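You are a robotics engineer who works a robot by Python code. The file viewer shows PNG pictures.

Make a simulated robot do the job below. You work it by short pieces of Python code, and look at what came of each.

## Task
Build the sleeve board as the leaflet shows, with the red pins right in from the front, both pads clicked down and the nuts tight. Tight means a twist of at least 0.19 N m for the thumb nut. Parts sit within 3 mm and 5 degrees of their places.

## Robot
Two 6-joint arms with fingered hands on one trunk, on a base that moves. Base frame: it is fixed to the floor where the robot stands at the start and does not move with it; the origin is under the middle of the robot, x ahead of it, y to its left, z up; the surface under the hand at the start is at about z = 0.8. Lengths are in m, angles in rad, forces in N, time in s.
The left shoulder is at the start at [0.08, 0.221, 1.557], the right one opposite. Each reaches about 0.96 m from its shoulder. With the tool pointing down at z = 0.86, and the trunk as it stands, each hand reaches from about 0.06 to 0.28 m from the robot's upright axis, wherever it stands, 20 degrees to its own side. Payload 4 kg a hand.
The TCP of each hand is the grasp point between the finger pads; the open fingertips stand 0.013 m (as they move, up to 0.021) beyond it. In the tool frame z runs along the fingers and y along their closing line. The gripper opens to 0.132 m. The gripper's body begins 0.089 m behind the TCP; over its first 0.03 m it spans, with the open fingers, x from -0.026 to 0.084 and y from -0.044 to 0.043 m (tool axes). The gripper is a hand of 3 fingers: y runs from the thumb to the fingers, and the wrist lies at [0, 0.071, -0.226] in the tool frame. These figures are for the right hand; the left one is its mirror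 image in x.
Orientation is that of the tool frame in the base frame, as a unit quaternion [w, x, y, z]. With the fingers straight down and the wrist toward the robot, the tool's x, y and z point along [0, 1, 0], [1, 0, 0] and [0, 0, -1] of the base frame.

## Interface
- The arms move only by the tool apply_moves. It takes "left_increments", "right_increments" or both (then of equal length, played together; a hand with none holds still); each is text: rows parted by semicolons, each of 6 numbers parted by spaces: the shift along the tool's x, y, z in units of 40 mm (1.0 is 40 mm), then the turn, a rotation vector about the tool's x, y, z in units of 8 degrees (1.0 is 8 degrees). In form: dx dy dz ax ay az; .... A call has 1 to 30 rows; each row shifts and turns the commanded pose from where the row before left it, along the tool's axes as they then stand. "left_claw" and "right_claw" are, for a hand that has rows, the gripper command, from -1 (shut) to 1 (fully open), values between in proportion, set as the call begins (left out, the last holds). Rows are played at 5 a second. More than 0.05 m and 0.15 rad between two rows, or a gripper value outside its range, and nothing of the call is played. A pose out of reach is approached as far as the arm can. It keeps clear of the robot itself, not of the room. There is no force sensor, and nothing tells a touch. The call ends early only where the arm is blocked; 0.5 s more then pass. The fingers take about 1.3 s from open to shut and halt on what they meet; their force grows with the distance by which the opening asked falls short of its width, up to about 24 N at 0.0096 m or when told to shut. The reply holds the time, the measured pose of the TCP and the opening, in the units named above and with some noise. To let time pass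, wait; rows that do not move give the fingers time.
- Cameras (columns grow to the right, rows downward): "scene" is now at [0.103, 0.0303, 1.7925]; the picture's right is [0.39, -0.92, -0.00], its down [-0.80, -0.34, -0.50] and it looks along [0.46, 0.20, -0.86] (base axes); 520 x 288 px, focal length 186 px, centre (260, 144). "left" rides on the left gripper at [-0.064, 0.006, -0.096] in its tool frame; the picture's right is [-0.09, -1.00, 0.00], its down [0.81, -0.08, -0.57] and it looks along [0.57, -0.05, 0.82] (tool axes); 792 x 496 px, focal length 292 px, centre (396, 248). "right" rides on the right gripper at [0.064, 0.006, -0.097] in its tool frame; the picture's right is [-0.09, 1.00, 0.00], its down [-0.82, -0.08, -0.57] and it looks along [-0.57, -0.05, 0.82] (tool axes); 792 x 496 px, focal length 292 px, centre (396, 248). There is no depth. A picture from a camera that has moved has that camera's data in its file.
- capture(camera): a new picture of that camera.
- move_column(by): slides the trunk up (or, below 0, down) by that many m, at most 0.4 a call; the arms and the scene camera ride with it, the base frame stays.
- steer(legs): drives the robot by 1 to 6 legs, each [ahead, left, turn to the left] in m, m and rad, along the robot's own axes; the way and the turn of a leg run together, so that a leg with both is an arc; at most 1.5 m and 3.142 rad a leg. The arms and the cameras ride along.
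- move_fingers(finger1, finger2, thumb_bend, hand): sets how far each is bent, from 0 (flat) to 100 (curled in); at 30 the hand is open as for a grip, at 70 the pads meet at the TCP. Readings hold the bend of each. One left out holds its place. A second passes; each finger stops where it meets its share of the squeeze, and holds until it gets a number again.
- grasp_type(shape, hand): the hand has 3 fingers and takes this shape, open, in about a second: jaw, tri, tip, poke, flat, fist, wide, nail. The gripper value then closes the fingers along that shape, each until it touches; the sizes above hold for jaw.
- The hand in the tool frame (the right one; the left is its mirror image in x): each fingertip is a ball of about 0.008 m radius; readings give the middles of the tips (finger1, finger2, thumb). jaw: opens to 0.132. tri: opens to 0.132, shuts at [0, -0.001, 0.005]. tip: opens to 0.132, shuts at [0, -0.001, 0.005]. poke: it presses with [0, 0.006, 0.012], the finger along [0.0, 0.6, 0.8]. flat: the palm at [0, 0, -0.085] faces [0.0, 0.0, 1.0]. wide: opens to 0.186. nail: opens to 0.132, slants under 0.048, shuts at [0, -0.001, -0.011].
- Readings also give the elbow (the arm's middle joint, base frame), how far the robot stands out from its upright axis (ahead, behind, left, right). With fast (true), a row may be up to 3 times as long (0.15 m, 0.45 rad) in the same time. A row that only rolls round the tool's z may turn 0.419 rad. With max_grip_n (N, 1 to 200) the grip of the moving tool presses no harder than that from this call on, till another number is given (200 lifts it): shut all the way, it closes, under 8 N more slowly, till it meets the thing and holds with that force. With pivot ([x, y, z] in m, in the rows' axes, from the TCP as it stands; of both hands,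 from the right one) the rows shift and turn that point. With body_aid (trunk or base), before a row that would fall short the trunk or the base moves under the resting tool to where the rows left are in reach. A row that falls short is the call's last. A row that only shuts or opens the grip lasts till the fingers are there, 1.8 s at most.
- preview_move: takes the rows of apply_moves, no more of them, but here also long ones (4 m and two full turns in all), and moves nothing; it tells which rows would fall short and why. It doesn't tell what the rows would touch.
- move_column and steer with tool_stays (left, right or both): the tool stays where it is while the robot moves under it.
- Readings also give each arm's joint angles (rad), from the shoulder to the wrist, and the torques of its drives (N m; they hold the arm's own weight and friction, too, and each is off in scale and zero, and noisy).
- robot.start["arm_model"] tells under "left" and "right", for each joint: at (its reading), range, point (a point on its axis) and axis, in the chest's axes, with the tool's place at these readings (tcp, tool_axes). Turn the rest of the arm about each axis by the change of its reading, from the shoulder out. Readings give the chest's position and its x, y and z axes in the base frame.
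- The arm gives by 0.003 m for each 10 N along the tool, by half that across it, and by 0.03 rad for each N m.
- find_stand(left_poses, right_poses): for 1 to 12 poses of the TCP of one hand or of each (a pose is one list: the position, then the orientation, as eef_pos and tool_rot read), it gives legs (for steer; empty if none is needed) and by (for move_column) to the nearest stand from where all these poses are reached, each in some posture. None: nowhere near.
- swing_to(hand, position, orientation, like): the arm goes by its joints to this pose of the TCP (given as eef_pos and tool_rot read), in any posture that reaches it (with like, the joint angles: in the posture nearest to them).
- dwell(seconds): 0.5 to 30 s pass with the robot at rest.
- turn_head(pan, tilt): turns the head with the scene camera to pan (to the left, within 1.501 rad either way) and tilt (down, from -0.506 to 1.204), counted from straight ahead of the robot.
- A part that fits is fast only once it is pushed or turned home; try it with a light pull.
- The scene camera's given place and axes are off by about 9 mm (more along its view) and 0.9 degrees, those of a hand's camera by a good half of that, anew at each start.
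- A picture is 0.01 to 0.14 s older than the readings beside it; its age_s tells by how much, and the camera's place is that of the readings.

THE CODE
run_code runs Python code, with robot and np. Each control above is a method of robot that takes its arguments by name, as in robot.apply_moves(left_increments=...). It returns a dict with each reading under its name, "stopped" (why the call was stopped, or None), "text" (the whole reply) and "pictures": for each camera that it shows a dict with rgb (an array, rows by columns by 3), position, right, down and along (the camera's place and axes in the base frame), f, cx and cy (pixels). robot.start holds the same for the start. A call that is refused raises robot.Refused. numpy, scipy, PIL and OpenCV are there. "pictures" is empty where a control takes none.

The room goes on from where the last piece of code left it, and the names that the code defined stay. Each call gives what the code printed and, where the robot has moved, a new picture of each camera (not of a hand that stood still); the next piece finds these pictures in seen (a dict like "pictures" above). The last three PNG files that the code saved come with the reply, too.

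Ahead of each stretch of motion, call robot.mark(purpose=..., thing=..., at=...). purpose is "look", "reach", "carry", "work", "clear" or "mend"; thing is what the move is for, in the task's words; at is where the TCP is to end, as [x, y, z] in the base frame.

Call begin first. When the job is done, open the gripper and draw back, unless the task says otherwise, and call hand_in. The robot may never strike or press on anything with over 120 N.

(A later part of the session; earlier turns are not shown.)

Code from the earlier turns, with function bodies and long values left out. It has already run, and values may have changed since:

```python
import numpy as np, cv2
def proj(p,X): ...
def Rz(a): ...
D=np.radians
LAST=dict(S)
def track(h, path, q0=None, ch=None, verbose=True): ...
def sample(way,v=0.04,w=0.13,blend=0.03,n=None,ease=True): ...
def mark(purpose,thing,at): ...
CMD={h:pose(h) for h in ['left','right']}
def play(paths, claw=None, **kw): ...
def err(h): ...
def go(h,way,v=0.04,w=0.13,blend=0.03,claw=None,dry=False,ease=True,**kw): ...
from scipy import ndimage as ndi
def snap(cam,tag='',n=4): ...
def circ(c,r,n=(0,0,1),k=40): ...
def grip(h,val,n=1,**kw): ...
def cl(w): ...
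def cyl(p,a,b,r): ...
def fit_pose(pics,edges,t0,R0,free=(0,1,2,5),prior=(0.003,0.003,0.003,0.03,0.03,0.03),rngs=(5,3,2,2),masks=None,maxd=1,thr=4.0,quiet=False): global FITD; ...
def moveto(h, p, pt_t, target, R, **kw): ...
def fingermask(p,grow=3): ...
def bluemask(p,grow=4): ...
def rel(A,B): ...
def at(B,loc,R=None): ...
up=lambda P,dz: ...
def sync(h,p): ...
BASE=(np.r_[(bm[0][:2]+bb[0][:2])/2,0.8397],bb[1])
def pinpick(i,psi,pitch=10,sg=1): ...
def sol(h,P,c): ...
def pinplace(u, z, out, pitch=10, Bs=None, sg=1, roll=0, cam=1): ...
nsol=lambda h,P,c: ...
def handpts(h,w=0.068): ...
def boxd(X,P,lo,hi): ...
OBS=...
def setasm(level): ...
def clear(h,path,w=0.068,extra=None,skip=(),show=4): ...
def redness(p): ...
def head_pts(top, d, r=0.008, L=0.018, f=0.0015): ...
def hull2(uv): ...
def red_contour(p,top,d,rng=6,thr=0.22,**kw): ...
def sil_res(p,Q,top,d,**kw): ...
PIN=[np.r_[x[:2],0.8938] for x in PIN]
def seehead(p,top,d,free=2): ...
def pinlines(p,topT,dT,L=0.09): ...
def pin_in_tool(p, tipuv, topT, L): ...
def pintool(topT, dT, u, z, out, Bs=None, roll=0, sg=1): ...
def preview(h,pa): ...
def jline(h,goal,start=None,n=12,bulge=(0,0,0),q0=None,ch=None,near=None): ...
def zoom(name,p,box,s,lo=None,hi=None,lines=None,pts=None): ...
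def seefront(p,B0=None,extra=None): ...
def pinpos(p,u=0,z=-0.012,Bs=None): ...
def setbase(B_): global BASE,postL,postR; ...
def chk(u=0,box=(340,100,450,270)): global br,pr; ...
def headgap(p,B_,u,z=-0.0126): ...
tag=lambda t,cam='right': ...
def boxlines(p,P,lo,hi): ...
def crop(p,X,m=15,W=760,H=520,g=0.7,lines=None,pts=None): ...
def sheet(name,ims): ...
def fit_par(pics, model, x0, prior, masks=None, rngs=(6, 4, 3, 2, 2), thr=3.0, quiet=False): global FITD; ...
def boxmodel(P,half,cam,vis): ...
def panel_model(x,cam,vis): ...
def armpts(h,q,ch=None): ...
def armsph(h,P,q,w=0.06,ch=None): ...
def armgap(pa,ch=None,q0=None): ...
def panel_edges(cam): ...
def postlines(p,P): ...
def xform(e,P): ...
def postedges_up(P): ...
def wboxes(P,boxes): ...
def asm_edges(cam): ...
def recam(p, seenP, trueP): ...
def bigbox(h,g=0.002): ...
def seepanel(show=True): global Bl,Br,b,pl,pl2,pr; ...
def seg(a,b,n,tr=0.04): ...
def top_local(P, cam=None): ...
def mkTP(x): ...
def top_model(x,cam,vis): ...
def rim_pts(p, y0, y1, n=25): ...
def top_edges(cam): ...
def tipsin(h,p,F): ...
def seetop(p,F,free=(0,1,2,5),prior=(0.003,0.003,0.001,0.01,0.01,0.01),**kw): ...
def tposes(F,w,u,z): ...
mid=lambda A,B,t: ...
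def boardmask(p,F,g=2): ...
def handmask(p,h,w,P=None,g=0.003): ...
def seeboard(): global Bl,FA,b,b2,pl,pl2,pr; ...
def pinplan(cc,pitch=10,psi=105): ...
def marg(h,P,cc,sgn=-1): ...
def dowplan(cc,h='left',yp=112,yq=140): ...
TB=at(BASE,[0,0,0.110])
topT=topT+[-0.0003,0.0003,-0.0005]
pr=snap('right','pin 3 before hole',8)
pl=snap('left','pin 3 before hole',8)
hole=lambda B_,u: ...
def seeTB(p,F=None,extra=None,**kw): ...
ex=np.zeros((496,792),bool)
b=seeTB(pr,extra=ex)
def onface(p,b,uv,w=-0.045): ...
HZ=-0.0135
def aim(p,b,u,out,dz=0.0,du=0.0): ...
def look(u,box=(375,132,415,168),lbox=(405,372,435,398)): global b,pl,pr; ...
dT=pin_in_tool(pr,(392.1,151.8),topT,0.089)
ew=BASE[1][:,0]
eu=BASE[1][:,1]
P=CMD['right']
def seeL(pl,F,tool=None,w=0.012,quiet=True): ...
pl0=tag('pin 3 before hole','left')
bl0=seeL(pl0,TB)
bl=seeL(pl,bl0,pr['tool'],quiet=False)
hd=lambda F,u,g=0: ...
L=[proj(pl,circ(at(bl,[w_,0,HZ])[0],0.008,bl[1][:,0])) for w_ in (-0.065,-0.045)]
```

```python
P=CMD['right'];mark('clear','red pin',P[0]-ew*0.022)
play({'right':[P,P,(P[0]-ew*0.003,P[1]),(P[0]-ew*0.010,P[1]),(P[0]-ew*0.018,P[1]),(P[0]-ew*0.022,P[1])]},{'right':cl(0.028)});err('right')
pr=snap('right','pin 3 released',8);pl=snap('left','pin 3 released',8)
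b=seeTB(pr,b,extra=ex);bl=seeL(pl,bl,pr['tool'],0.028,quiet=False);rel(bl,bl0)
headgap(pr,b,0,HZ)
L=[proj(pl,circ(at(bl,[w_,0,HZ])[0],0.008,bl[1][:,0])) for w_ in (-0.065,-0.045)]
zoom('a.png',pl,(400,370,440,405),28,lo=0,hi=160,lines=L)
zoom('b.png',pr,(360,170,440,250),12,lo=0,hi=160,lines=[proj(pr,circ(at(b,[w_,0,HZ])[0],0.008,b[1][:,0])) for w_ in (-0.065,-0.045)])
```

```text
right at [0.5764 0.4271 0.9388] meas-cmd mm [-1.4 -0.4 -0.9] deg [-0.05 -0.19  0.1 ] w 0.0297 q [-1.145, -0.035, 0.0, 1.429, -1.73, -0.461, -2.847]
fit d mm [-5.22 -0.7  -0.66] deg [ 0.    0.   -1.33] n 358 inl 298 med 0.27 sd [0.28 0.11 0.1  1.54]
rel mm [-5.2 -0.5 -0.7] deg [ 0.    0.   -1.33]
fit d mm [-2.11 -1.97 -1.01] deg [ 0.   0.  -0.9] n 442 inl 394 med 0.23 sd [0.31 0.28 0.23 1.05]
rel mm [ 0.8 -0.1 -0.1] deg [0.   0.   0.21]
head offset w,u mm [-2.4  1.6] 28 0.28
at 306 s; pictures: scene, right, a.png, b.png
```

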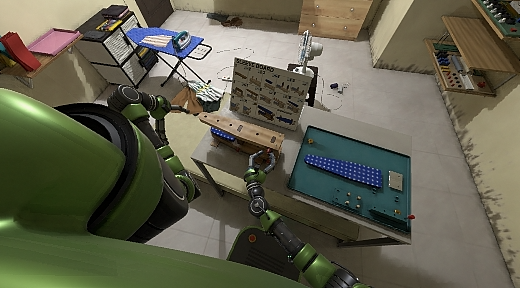

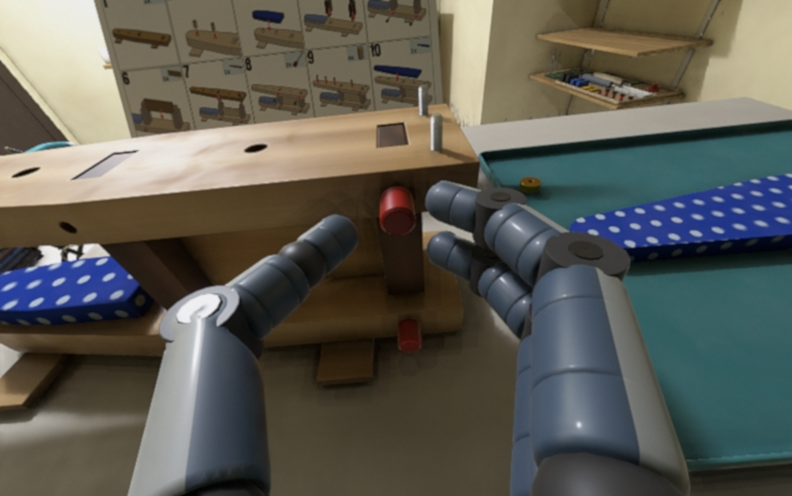

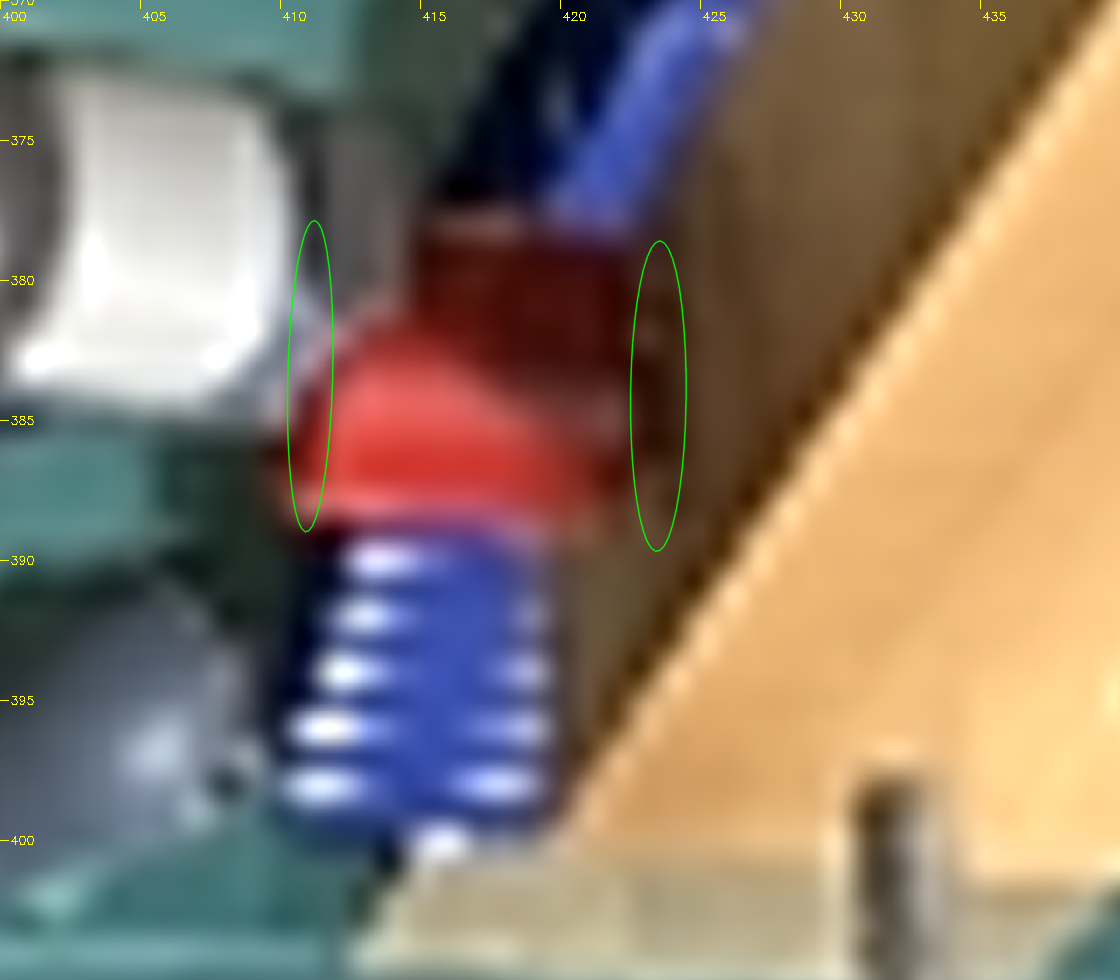

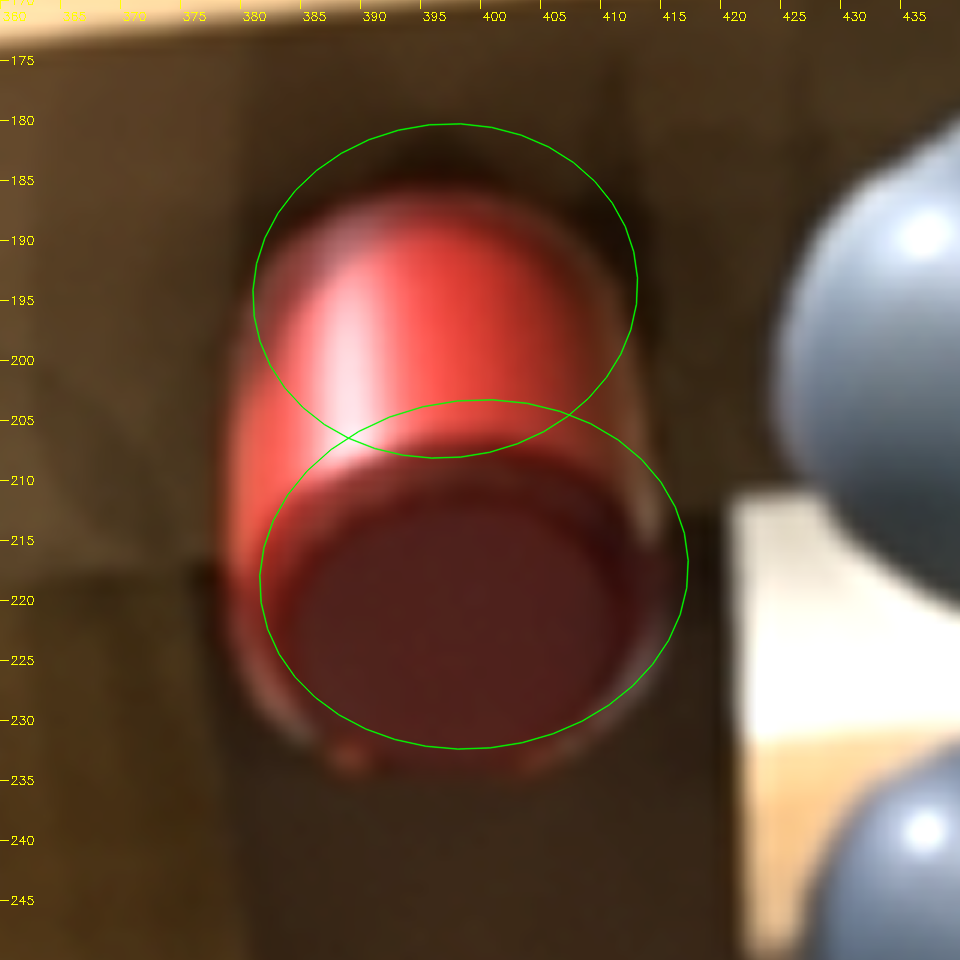

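```python
tt,RR=pr['tool'];th=np.array(LAST['right_fingertips'][2]);print(th)
end=at(b,[-0.066,0.001,HZ-0.0005])[0]
P=CMD['right']
A=moveto('right',pr,th,end-ew*0.0125,RR);B_=moveto('right',pr,th,end-ew*(0.009-0.003),RR)
print((A[0]-P[0])*1e3,(B_[0]-P[0])*1e3)
mark('work','red pin',B_[0])
go('right',[A,B_],v=0.008,blend=0.003)
pr=snap('right','pin 3 pressed',8);pl=snap('left','pin 3 pressed',8)
b1=seeTB(pr,b,extra=ex);bl=seeL(pl,bl,pr['tool'],0.028,quiet=False);rel(bl,bl0)
L=[proj(pl,circ(at(bl,[w_,0,HZ])[0],0.008,bl[1][:,0])) for w_ in (-0.065,-0.045)]
zoom('a.png',pl,(400,370,440,405),28,lo=0,hi=160,lines=L);print(LAST['right_fingertips'])
```

```text
[ 0.0004 -0.0227  0.0043]
[ -2.5424 -25.7355  -2.3682] [  3.9572 -25.6644  -2.3682]
right n 6 unreach 0 min margin 0.17 max jump 0.02 end [-1.09 -0.08  0.    1.47 -1.77 -0.41 -2.81]
right at [0.5796 0.4011 0.9378] meas-cmd mm [-2.2 -0.8  0.5] deg [ 0.01 -0.36  0.17] w 0.0274 q [-1.103, -0.094, 0.0, 1.485, -1.763, -0.421, -2.819]
fit d mm [5.47 1.08 1.77] deg [0.   0.   2.17] n 277 inl 198 med 0.42 sd [0.54 0.17 0.21 3.2 ]
rel mm [5.5 1.  1.8] deg [0.   0.   2.17]
fit d mm [2.15 4.98 3.12] deg [0.   0.   1.38] n 399 inl 270 med 0.37 sd [0.39 0.37 0.41 1.03]
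rel mm [3.  4.9 3. ] deg [0.   0.   1.59]
[[0.0123, 0.0221, 0.0052], [-0.012, 0.0224, 0.0049], [0.0004, -0.0227, 0.0043]]
at 308 s; pictures: scene, right, a.png
```

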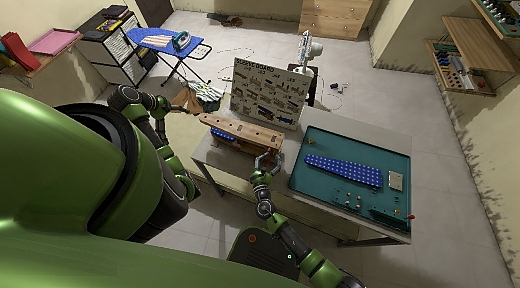

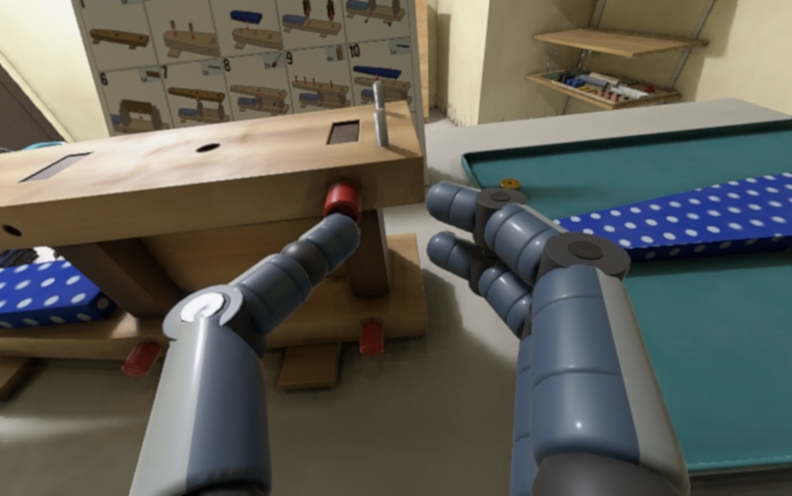

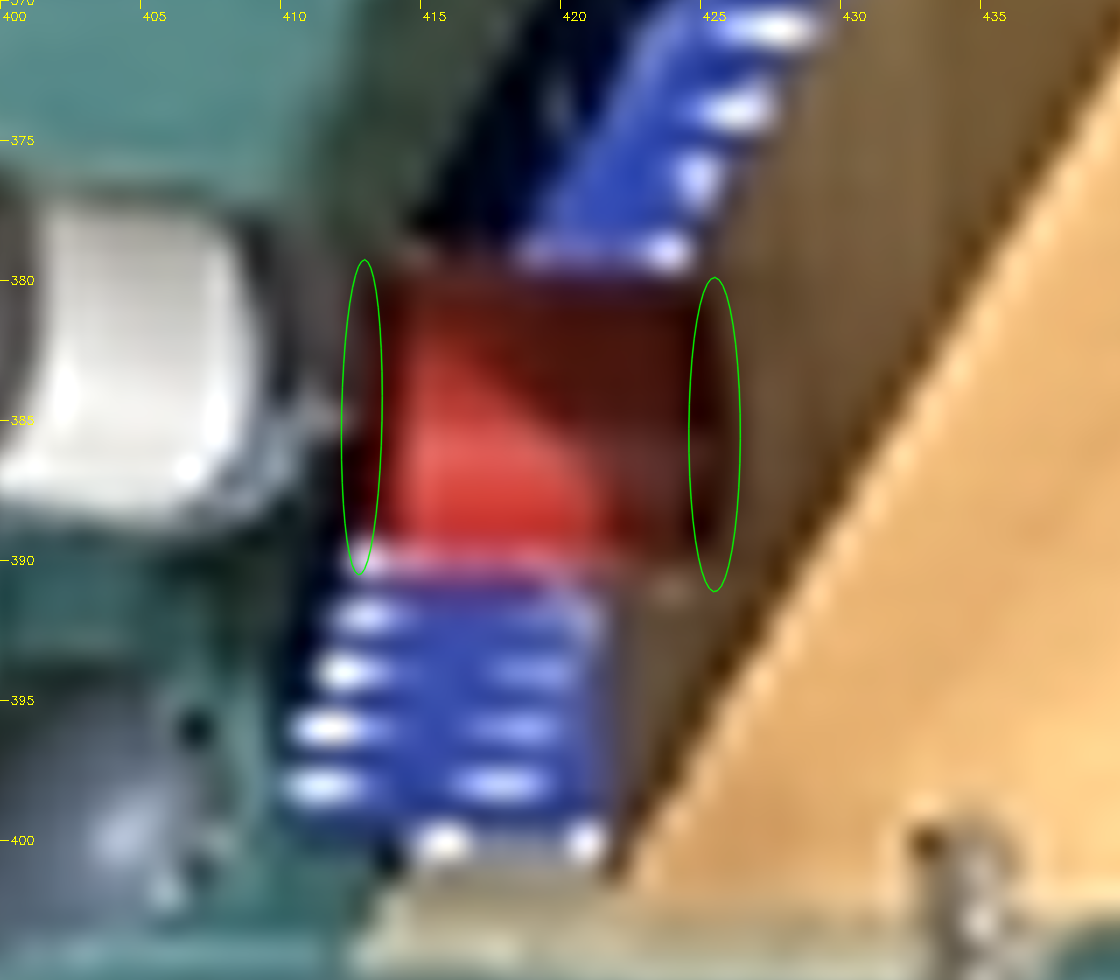

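```python
P=CMD['right'];pk=pinpick(3,120,pitch=10);pre=up(pk,0.03)
A=(P[0]-ew*0.03+[0,-0.005,0.005],P[1])
way=[A]+jline('right',up(pk,0.07),start=A,bulge=(-0.02,0,0.03))+[pre]
OBS['h2']=(BASE,(-0.066,-0.008,0.089),(-0.045,0.008,0.105))
pa=sample([CMD['right']]+way,0.04,0.13,0.02);track('right',pa);clear('right',pa[1:],w=0.028,show=6)
mark('reach','red pin',pk[0])
go('right',way,blend=0.02)
pr=snap('right','pre pin 4',8);pl=snap('left','after pin 3',8)
t3=seehead(pr,PIN[3],np.array([0,0,-1.]))
bl=seeL(pl,bl0,quiet=False);rel(bl,bl0)
L=[proj(pl,circ(at(bl,[w_,0,HZ])[0],0.008,bl[1][:,0])) for w_ in (-0.065,-0.045)]
zoom('a.png',pl,(400,370,440,405),28,lo=0,hi=160,lines=L)
```

```text
right n 25 unreach 0 min margin 0.12 max jump 0.13 end [ 0.58 -0.02  0.    1.93 -0.18 -1.21 -2.61]
clear [('pin3', 15, 23.0, 0), ('h2', 29, 0.0, 10), ('top', 46, 0.0, 10), ('studs', 61, 0.0, 10), ('post0', 67, 0.0, 10), ('ten0', 76, 0.0, 10)]
right n 25 unreach 0 min margin 0.12 max jump 0.13 end [ 0.58 -0.02  0.    1.93 -0.18 -1.21 -2.61]
right at [ 0.5736 -0.2034  0.9184] meas-cmd mm [ 0.9  1.4 -1.3] deg [ 0.03 -0.08  0.13] w 0.0283 q [0.586, -0.031, 0.0, 1.941, -0.169, -1.211, -2.625]
head [ 0.5715 -0.2025  0.8938] 57 0.67
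fit d mm [ 0.68 -0.19 -0.02] deg [0.   0.   0.15] n 442 inl 385 med 0.23 sd [0.31 0.27 0.23 1.09]
rel mm [ 0.7 -0.2 -0. ] deg [0.   0.   0.15]
at 314 s; pictures: scene, right, a.png
```

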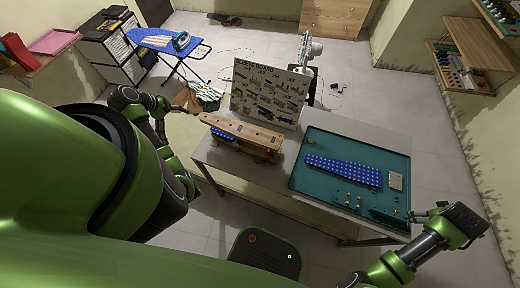

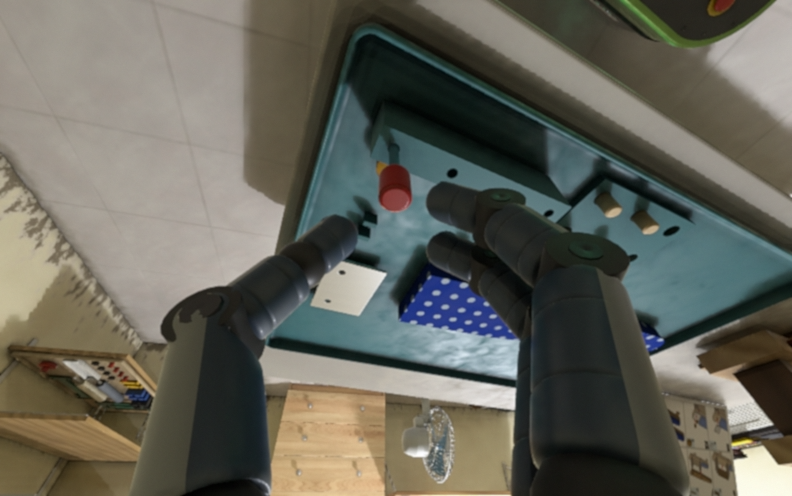

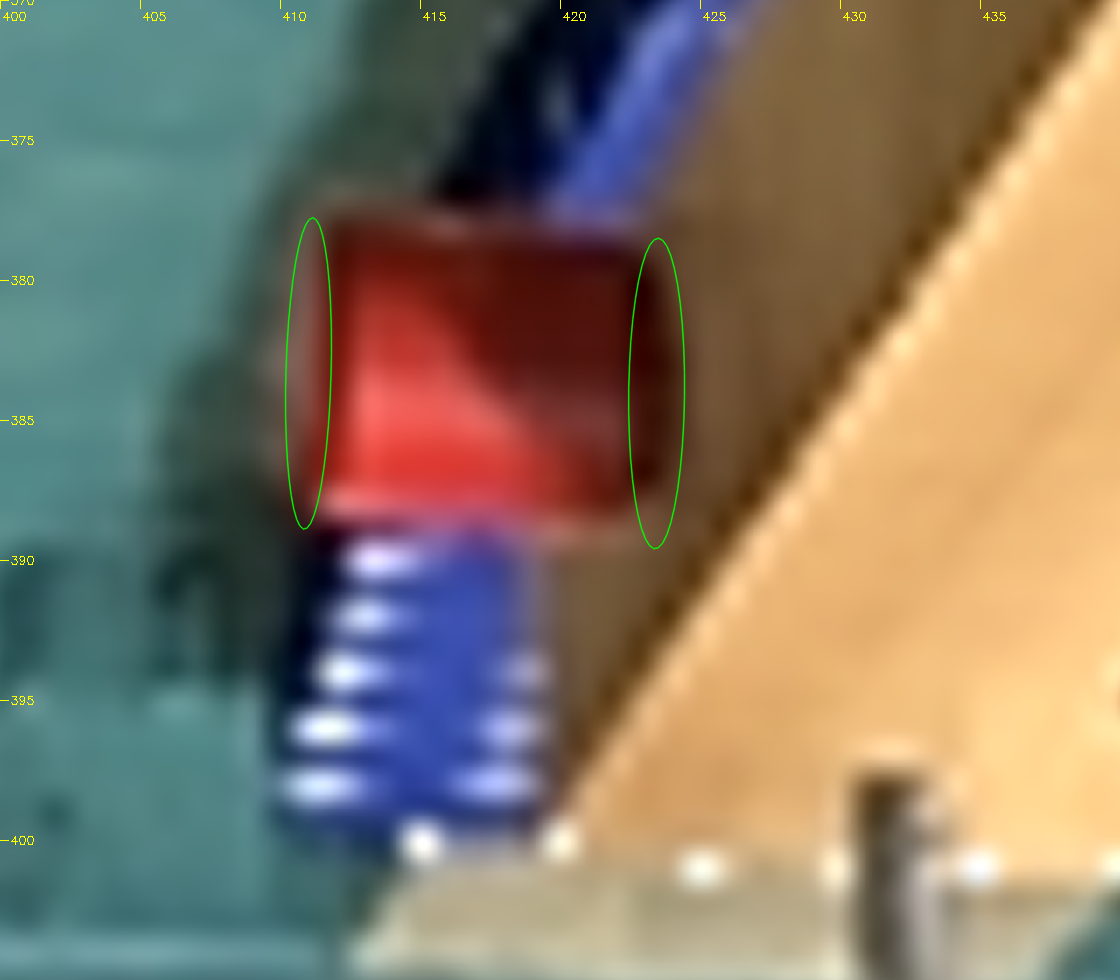

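```python
PIN[3]=t3;pk=up(pinpick(3,120,pitch=10),0.0013)
Pn=moveto('right',pr,[0,0,0],pk[0],pk[1])
go('right',[Pn],v=0.015)
pr=snap('right','at pin 4',8)
t3=seehead(pr,PIN[3],np.array([0,0,-1.]))
tt,RR=pr['tool'];g=RR.T@(t3-[0,0,0.007]-tt);print('head grip point in tool mm',(g*1e3).round(1))
assert abs(g[0])<0.0025 and abs(g[1]-0.0023)<0.0025 and abs(g[2]-0.0045)<0.0018
grip('right',cl(0.002),max_grip_n=8)
mark('carry','red pin',at(BASE,[-0.06,0.17,0.097])[0])
go('right',[up(CMD['right'],0.058)],v=0.02)
pr=snap('right','pin 4 lifted',8)
print(LAST['right_fingertips'])
zoom('a.png',pr,(350,135,450,275),7,lines=pinlines(pr,topT,dT))
```

```text
right n 2 unreach 0 min margin 0.40 max jump 0.04 end [ 0.58 -0.04  0.    1.87 -0.19 -1.13 -2.59]
right at [ 0.5719 -0.2047  0.8902] meas-cmd mm [ 0.8  0.9 -2.1] deg [ 0.05 -0.19  0.04] w 0.0283 q [0.585, -0.047, 0.0, 1.876, -0.183, -1.134, -2.601]
head [ 0.5709 -0.2029  0.8938] 55 0.55
head grip point in tool mm [0.7 2.2 3.7]
right w 0.008 [[0.0124, 0.012, 0.0044], [-0.0121, 0.0117, 0.0048], [0.0001, -0.0111, 0.0029]] [68.0, 68.0, 68.0] t 316.1
right n 4 unreach 0 min margin 0.37 max jump 0.06 end [ 0.58 -0.    0.    2.   -0.18 -1.3  -2.63]
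right at [ 0.5708 -0.2039  0.9485] meas-cmd mm [-0.3  1.7 -1.8] deg [ 0.05 -0.19  0.04] w 0.0069 q [0.586, -0.016, 0.0, 2.012, -0.171, -1.299, -2.632]
[[0.0124, 0.012, 0.0044], [-0.0121, 0.0117, 0.0048], [0.0001, -0.011, 0.004]]
at 317 s; pictures: scene, right, a.png
```

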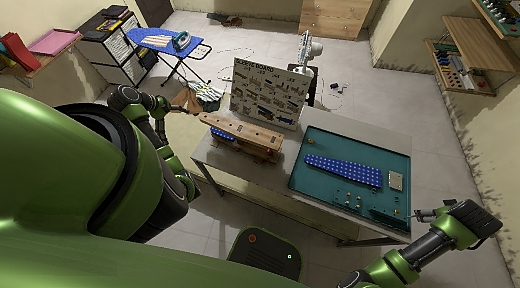

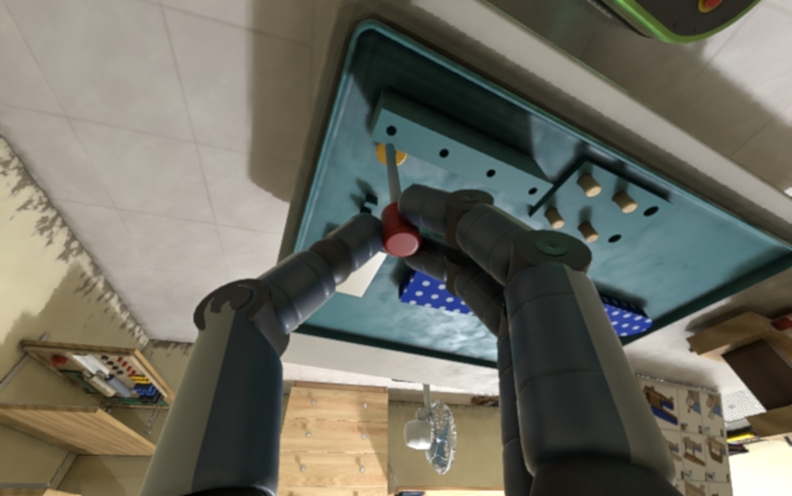

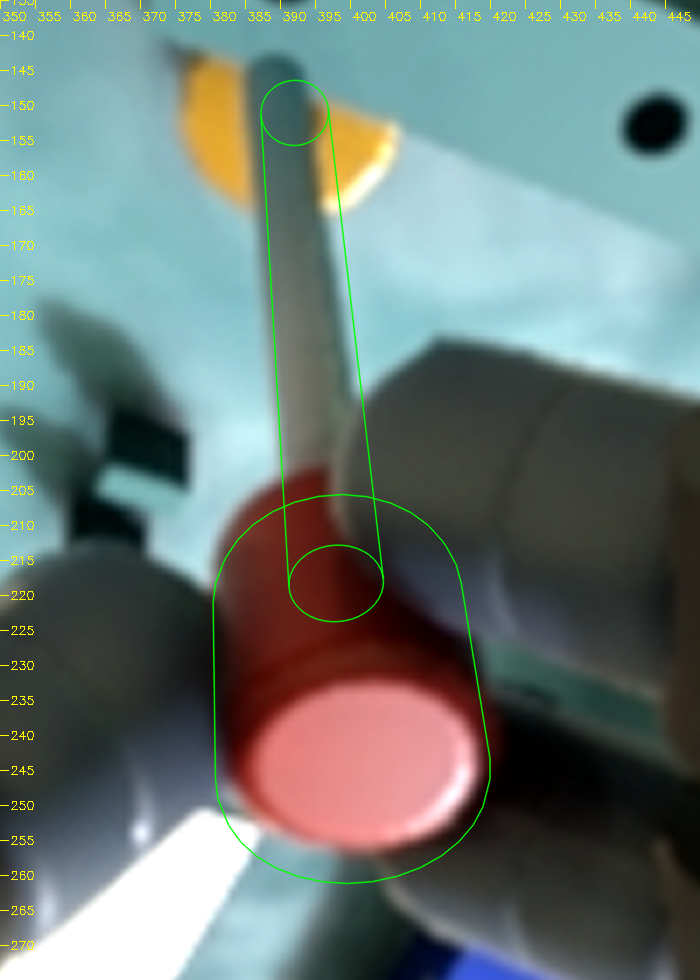

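```python
OBS.pop('pin3')
topT=np.array([-0.0002,0.0038,-0.0035]);dT=pin_in_tool(pr,(390.5,150.0),topT,0.089);print(dT)
TB=(TB[0]+[0.0007,0,0],Rz(D(0.1))@TB[1])
G=pintool(topT,dT,0.1695,HZ+0.001,0.0765,Bs=TB);G0=pintool(topT,dT,0.1695,HZ+0.001,0.105,Bs=TB)
way=jline('right',G0,bulge=(-0.04,0,0.04))+[G]
pa=sample([CMD['right']]+way,0.04,0.13,0.03);o=track('right',pa)
ex_=np.array([np.r_[topT+dT*s,0.003] for s in (0.04,0.06,0.088)])
clear('right',pa,w=0.012,extra=ex_,show=6)
armgap({'right':pa,'left':[CMD['left']]*len(pa)})
print(np.array([x[0] for x in o])[-6:].round(2))
```

```text
[ 0.1116 -0.0447  0.9927]
right n 26 unreach 0 min margin 0.15 max jump 0.17 end [-1.39  0.44  0.    0.77 -1.85 -0.75 -2.63]
clear [('top', 5, 25.0, 24), ('post1', 25, 25.0, 24), ('h2', 31, 20.0, 24), ('ten1', 33, 25.0, 24), ('tray', 42, 0.0, 24), ('panel', 48, 25.0, 24)]
arm gap mm [322 322 322 322 322 322 322 322 322 306 267 228 192 161 132 106  84  68  51  37  28  23  23  27  29  29]
[[-1.46  0.18  0.    1.33 -1.44 -1.15 -2.85]
 [-1.47  0.24  0.    1.2  -1.5  -1.05 -2.83]
 [-1.47  0.3   0.    1.07 -1.58 -0.95 -2.79]
 [-1.46  0.37  0.    0.92 -1.7  -0.86 -2.73]
 [-1.42  0.43  0.    0.79 -1.82 -0.77 -2.65]
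 [-1.39  0.44  0.    0.77 -1.85 -0.75 -2.63]]
at 317 s; pictures: none, as the robot has not moved
```

```python
A=armsph('left',CMD['left'],np.array(LAST['left_joint angles']));B_=armsph('right',pa[-4],o[-4][0])
d=np.linalg.norm(A[:,None,:3]-B_[None,:,:3],axis=2)-A[:,None,3]-B_[None,:,3];i,j=np.unravel_index(d.argmin(),d.shape);print(i,j,A[i].round(3),B_[j].round(3),len(A),LAST['left_elbow'] if 'left_elbow' in LAST else [k for k in LAST])
for dl in ([0,0.03,0.0],[0,0.04,0.03],[0,0,0.05],[0,0.06,0.0]):
    Lp=(CMD['left'][0]+dl,CMD['left'][1]);print(dl);armgap({'right':pa[-8:],'left':[Lp]*8},q0={'right':o[-8][0],'left':np.array(LAST['left_joint angles'])})
```

```text
28 35 [0.278 0.606 1.092 0.06 ] [0.252 0.51  0.988 0.06 ] 36 [0.1078, 0.6592, 1.093]
[0, 0.03, 0.0]
arm gap mm [74 61 52 47 46 48 49 48]
[0, 0.04, 0.03]
arm gap mm [92 81 73 67 66 67 66 66]
[0, 0, 0.05]
arm gap mm [72 59 51 46 45 47 47 47]
[0, 0.06, 0.0]
arm gap mm [96 86 77 72 70 71 71 70]
at 317 s; pictures: none, as the robot has not moved
```

```python
Lp=(CMD['left'][0]+[0,0.04,0.015],CMD['left'][1])
pL=sample([CMD['left'],Lp],n=12)+[Lp]*(len(pa)-12)
armgap({'right':pa,'left':pL})
play({'right':pa,'left':pL});err('right');err('left')
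pr=snap('right','pin 4 before hole',8);pl=snap('left','pin 4 before hole',8)
ex=np.zeros((496,792),bool);ex[138:260,378:408]=True
b=seeTB(pr,TB,extra=ex)
zoom('a.png',pr,(370,130,420,180),20,lo=0,hi=200,lines=[proj(pr,circ(at(b,[-0.0441,0.17,HZ])[0],0.004,b[1][:,0]))]+pinlines(pr,topT,dT))
uv=proj(pl,at(TB,[-0.0441,0.17,HZ])[0]);lbox=(int(uv[0])-25,int(uv[1])-15,int(uv[0])+12,int(uv[1])+15)
zoom('b.png',pl,lbox,25,lo=20,hi=200)
```

```text
arm gap mm [322 322 322 322 322 322 322 322 322 319 282 247 213 183 156 135 114  98  87  75  66  61  59  61  61  60]
right at [0.5183 0.5947 0.9365] meas-cmd mm [ 0.7 -1.2 -0.5] deg [ 0.26 -0.16  0.07] w 0.0058 q [-1.401, 0.424, 0.0, 0.806, -1.831, -0.754, -2.648]
left at [0.5164 0.8652 1.0301] meas-cmd mm [1.4 0.2 0.1] deg [-0.16 -0.01 -0.16] w 0.1569 q [1.075, 0.396, 0.0, 1.716, 0.716, -1.796, 2.484]
fit d mm [1.41 0.11 1.26] deg [0.   0.   0.11] n 587 inl 511 med 0.24 sd [0.4  0.21 0.12 1.14]
rel mm [1.4 0.1 1.3] deg [0.   0.   0.11]
at 323 s; pictures: scene, right, left, a.png, b.png
```

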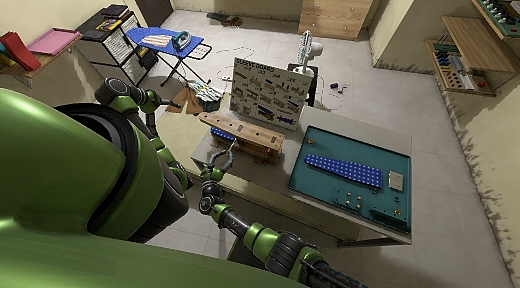

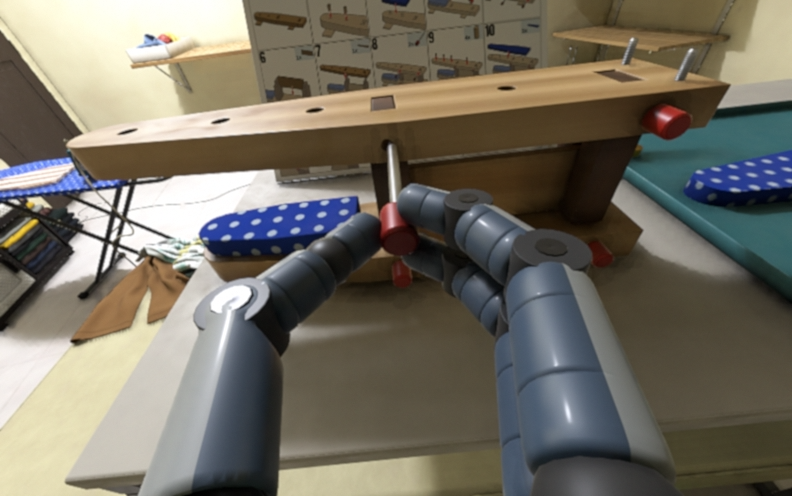

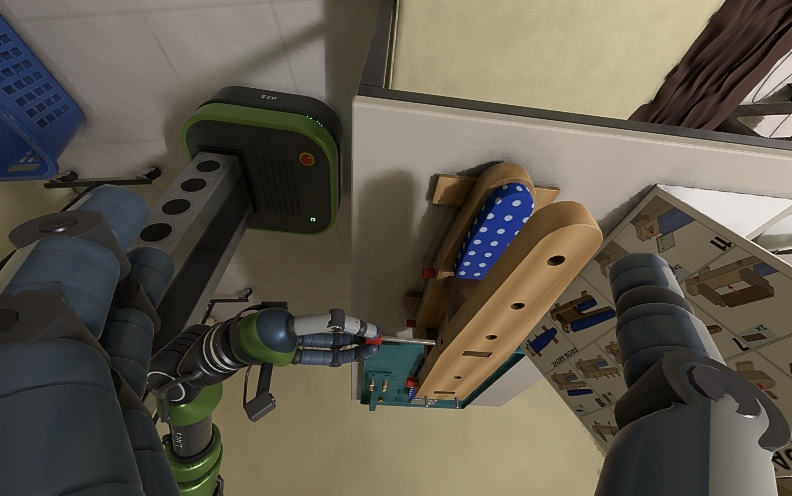

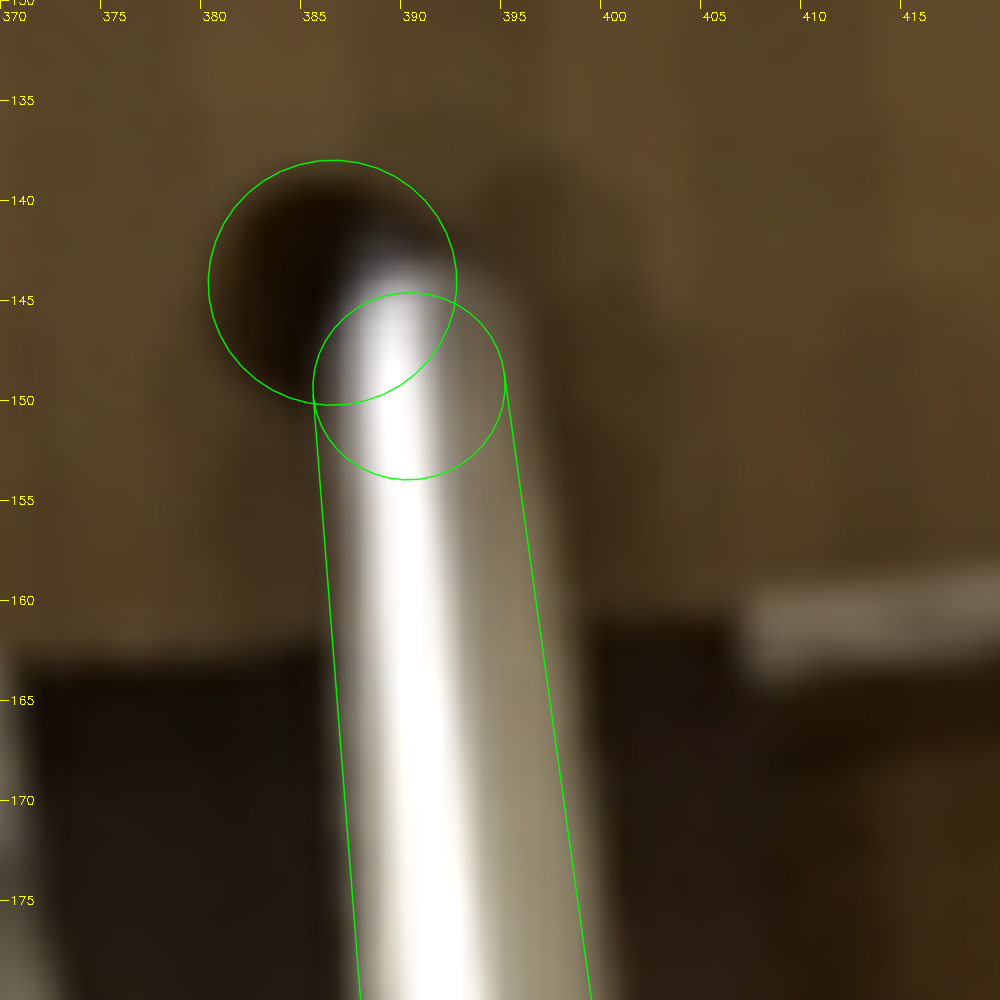

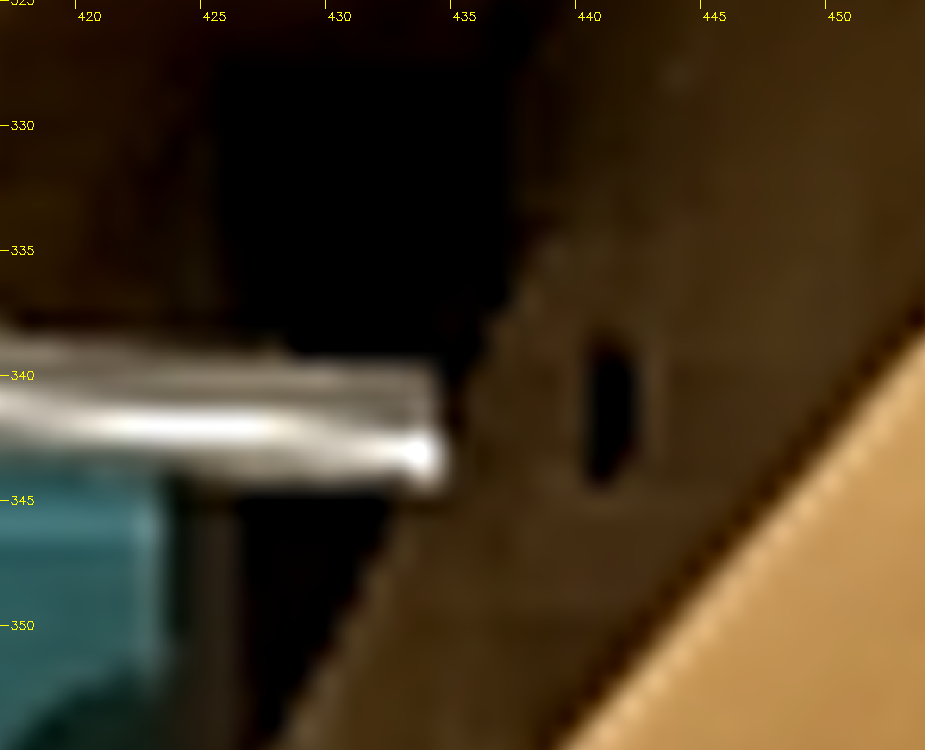

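```python
dT=pin_in_tool(pr,(391.4,147.5),topT,0.089);print(dT.round(4))
tt,RR=pr['tool'];tip=tt+RR@(topT+dT*0.089);print((b[1].T@(tip-at(b,[-0.0441,0.17,HZ])[0])*1e3).round(1),np.degrees(b[1].T@RR@dT)[1:].round(1))
goal=at(b,[-0.0441-0.002,0.17,HZ+0.0003])[0];P=CMD['right']
Pn=(P[0]+goal-tip,P[1]);print((goal-tip)*1e3)
go('right',[Pn],v=0.004)
lb=(420,328,452,356)
look(0.17,lbox=lb)
```

```text
[ 0.1287 -0.0367  0.991 ]
[-8.9 -2.8  1.2] [-0.5  1.1]
[ 6.8653  2.8849 -0.8885]
right n 2 unreach 0 min margin 0.37 max jump 0.03 end [-1.38  0.45  0.    0.76 -1.86 -0.74 -2.62]
right at [0.5233 0.5983 0.9355] meas-cmd mm [-1.2 -0.5 -0.6] deg [ 0.28 -0.09  0.06] w 0.0058 q [-1.391, 0.449, 0.0, 0.761, -1.857, -0.747, -2.615]
rel mm [-0.8 -0.1 -0.2] deg [ 0.    0.   -0.04]
tip vs hole [-1.8  1.5 -0. ] dir [-0.4  1. ]
at 324 s; pictures: scene, right, a.png, b.png
```

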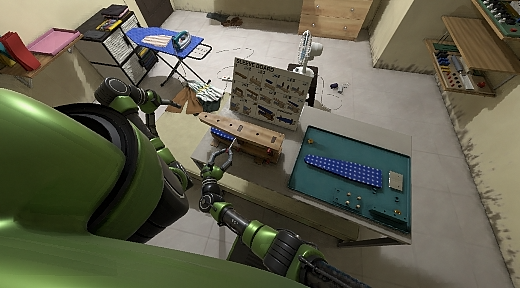

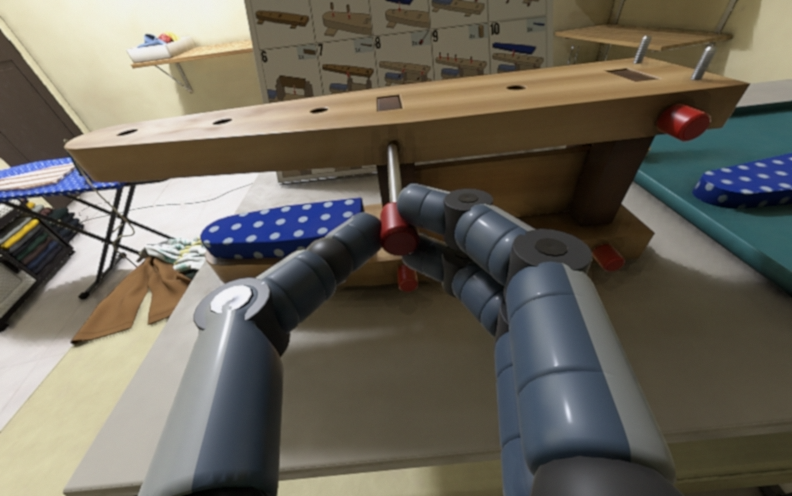

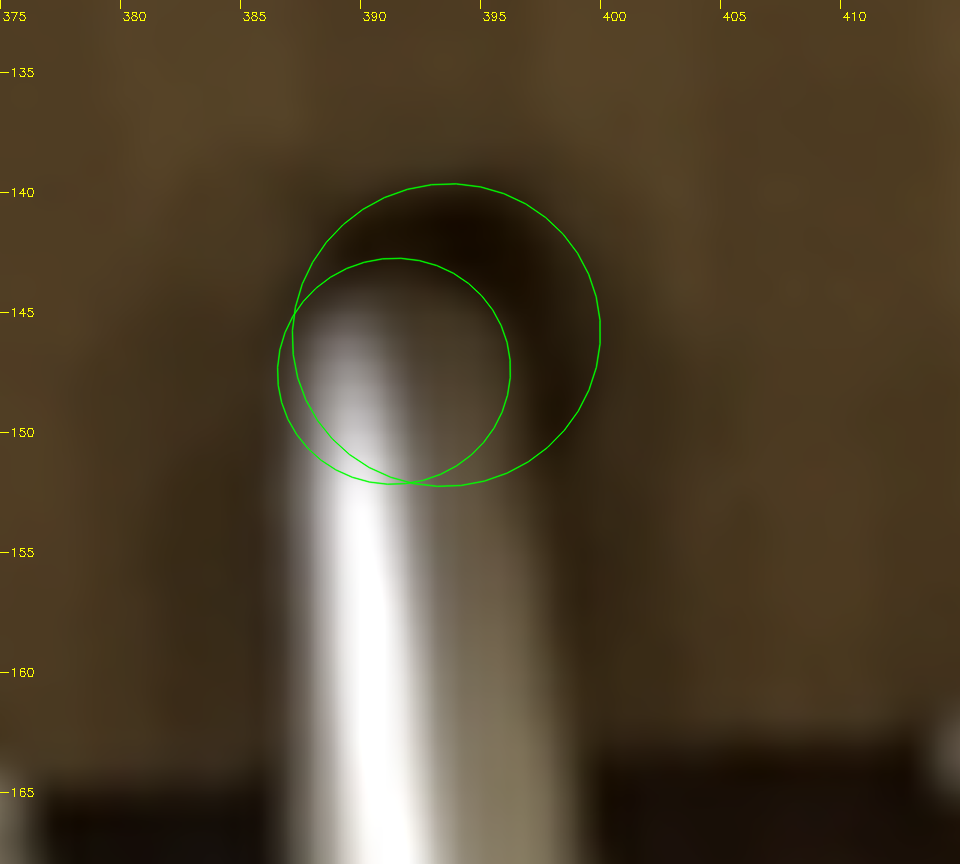

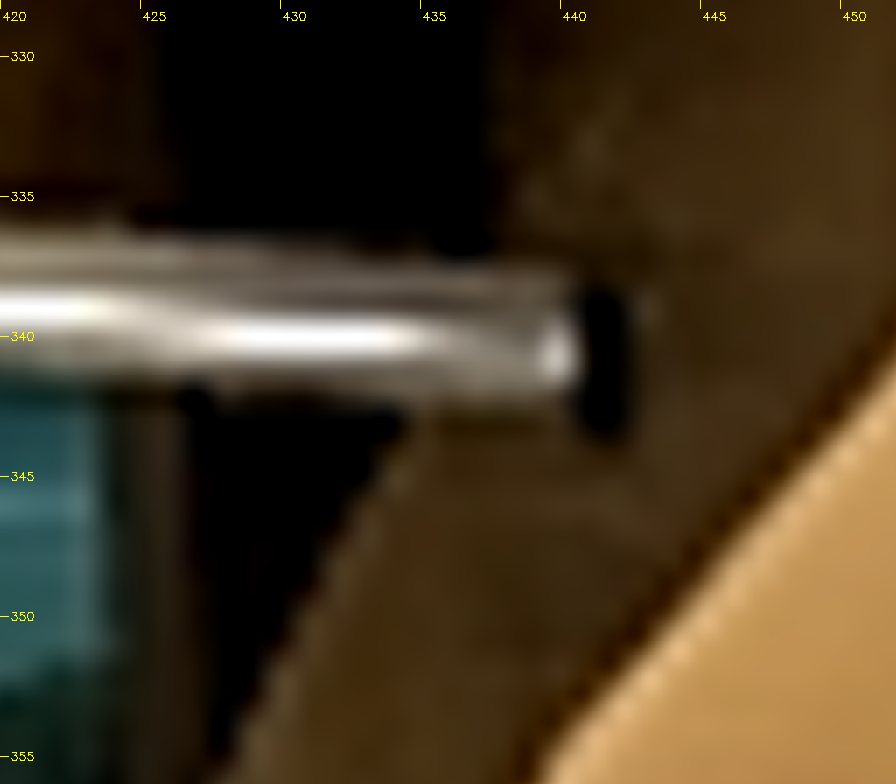

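```python
mark('work','red pin',at(TB,[-0.06,0.17,HZ])[0])
P=CMD['right'];ew=TB[1][:,0];eu=TB[1][:,1];c_=-eu*0.0012+[0,0,0.0006]
play({'right':[(P[0]+c_+ew*s,P[1]) for s in (0.0,0.0008,0.0025,0.005,0.008,0.010)]});err('right')
look(0.17,lbox=lb)
```

```text
right at [0.5348 0.5979 0.9361] meas-cmd mm [ 0.3  0.2 -0.6] deg [ 0.35 -0.1  -0.02] w 0.0058 q [-1.368, 0.456, 0.0, 0.75, -1.876, -0.73, -2.601]
rel mm [0.3 0.1 0.9] deg [0.   0.   0.18]
tip vs hole [ 9.8  0.7 -0.2] dir [-0.6  1.1]
at 326 s; pictures: scene, right, a.png, b.png
```

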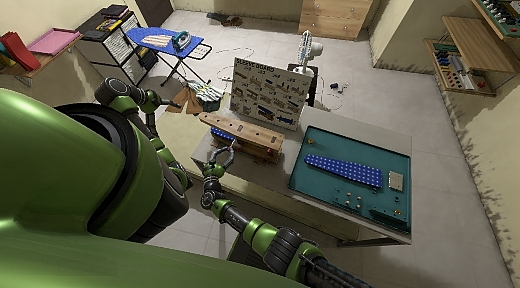

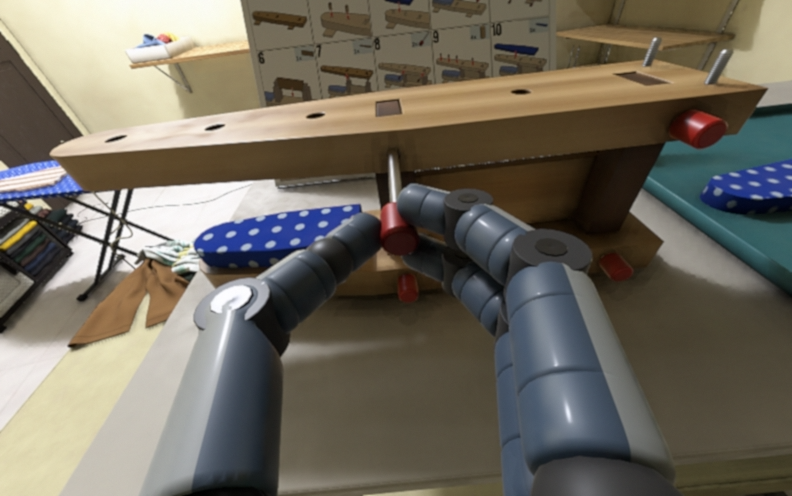

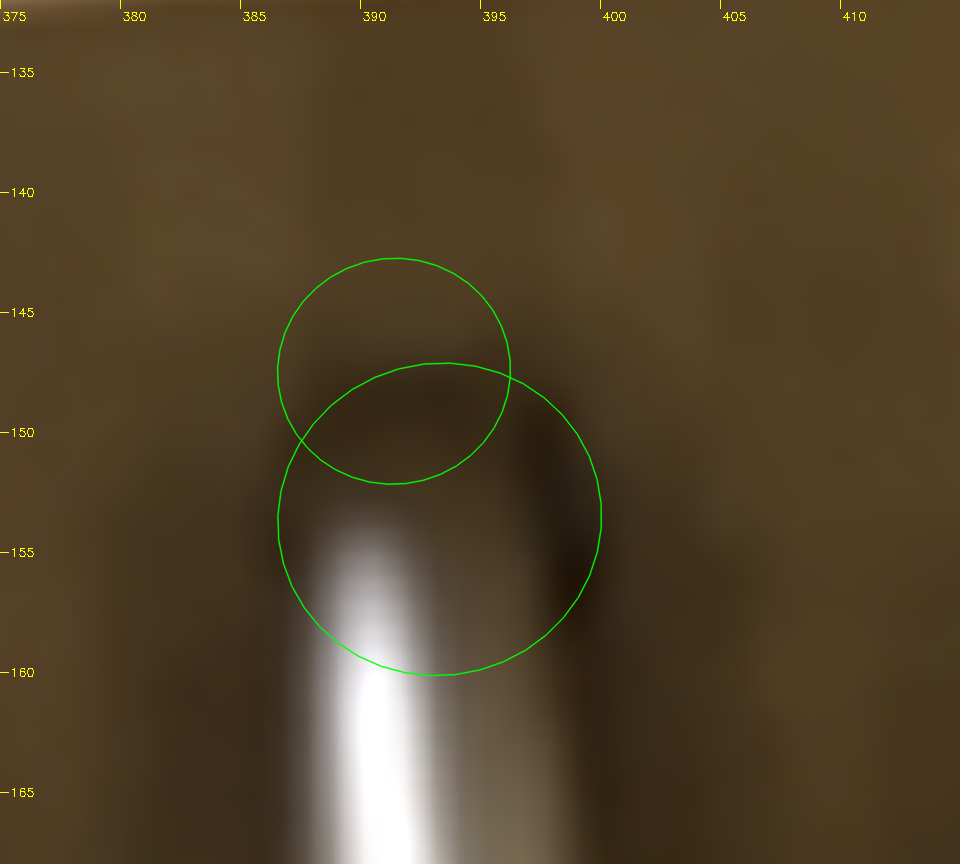

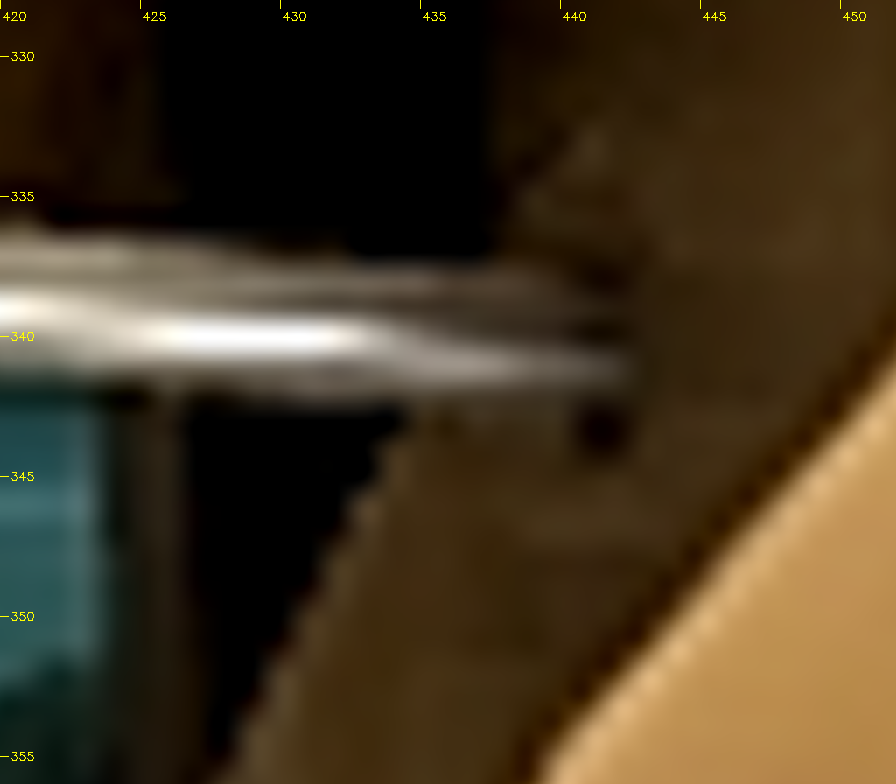

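```python
P=CMD['right'];c_=-eu*0.001+[0,0,0.0013]
go('right',[(P[0]+ew*0.010+c_*0.7,P[1]),(P[0]+ew*0.026+c_,P[1])],v=0.006,blend=0.002)
ex[138:260,375:410]=True
look(0.17,box=(370,150,420,200),lbox=lb)
```

```text
right n 6 unreach 0 min margin 0.40 max jump 0.02 end [-1.31  0.48  0.    0.72 -1.92 -0.68 -2.57]
right at [0.5593 0.5972 0.9383] meas-cmd mm [-1.2  0.1  0.3] deg [ 0.35 -0.1  -0.02] w 0.0066 q [-1.321, 0.475, 0.0, 0.724, -1.918, -0.689, -2.567]
rel mm [-0.3 -0.7  0.3] deg [ 0.   0.  -0.1]
tip vs hole [34.5 -0.3  1.7] dir [-0.5  1. ]
at 327 s; pictures: scene, right, a.png, b.png
```

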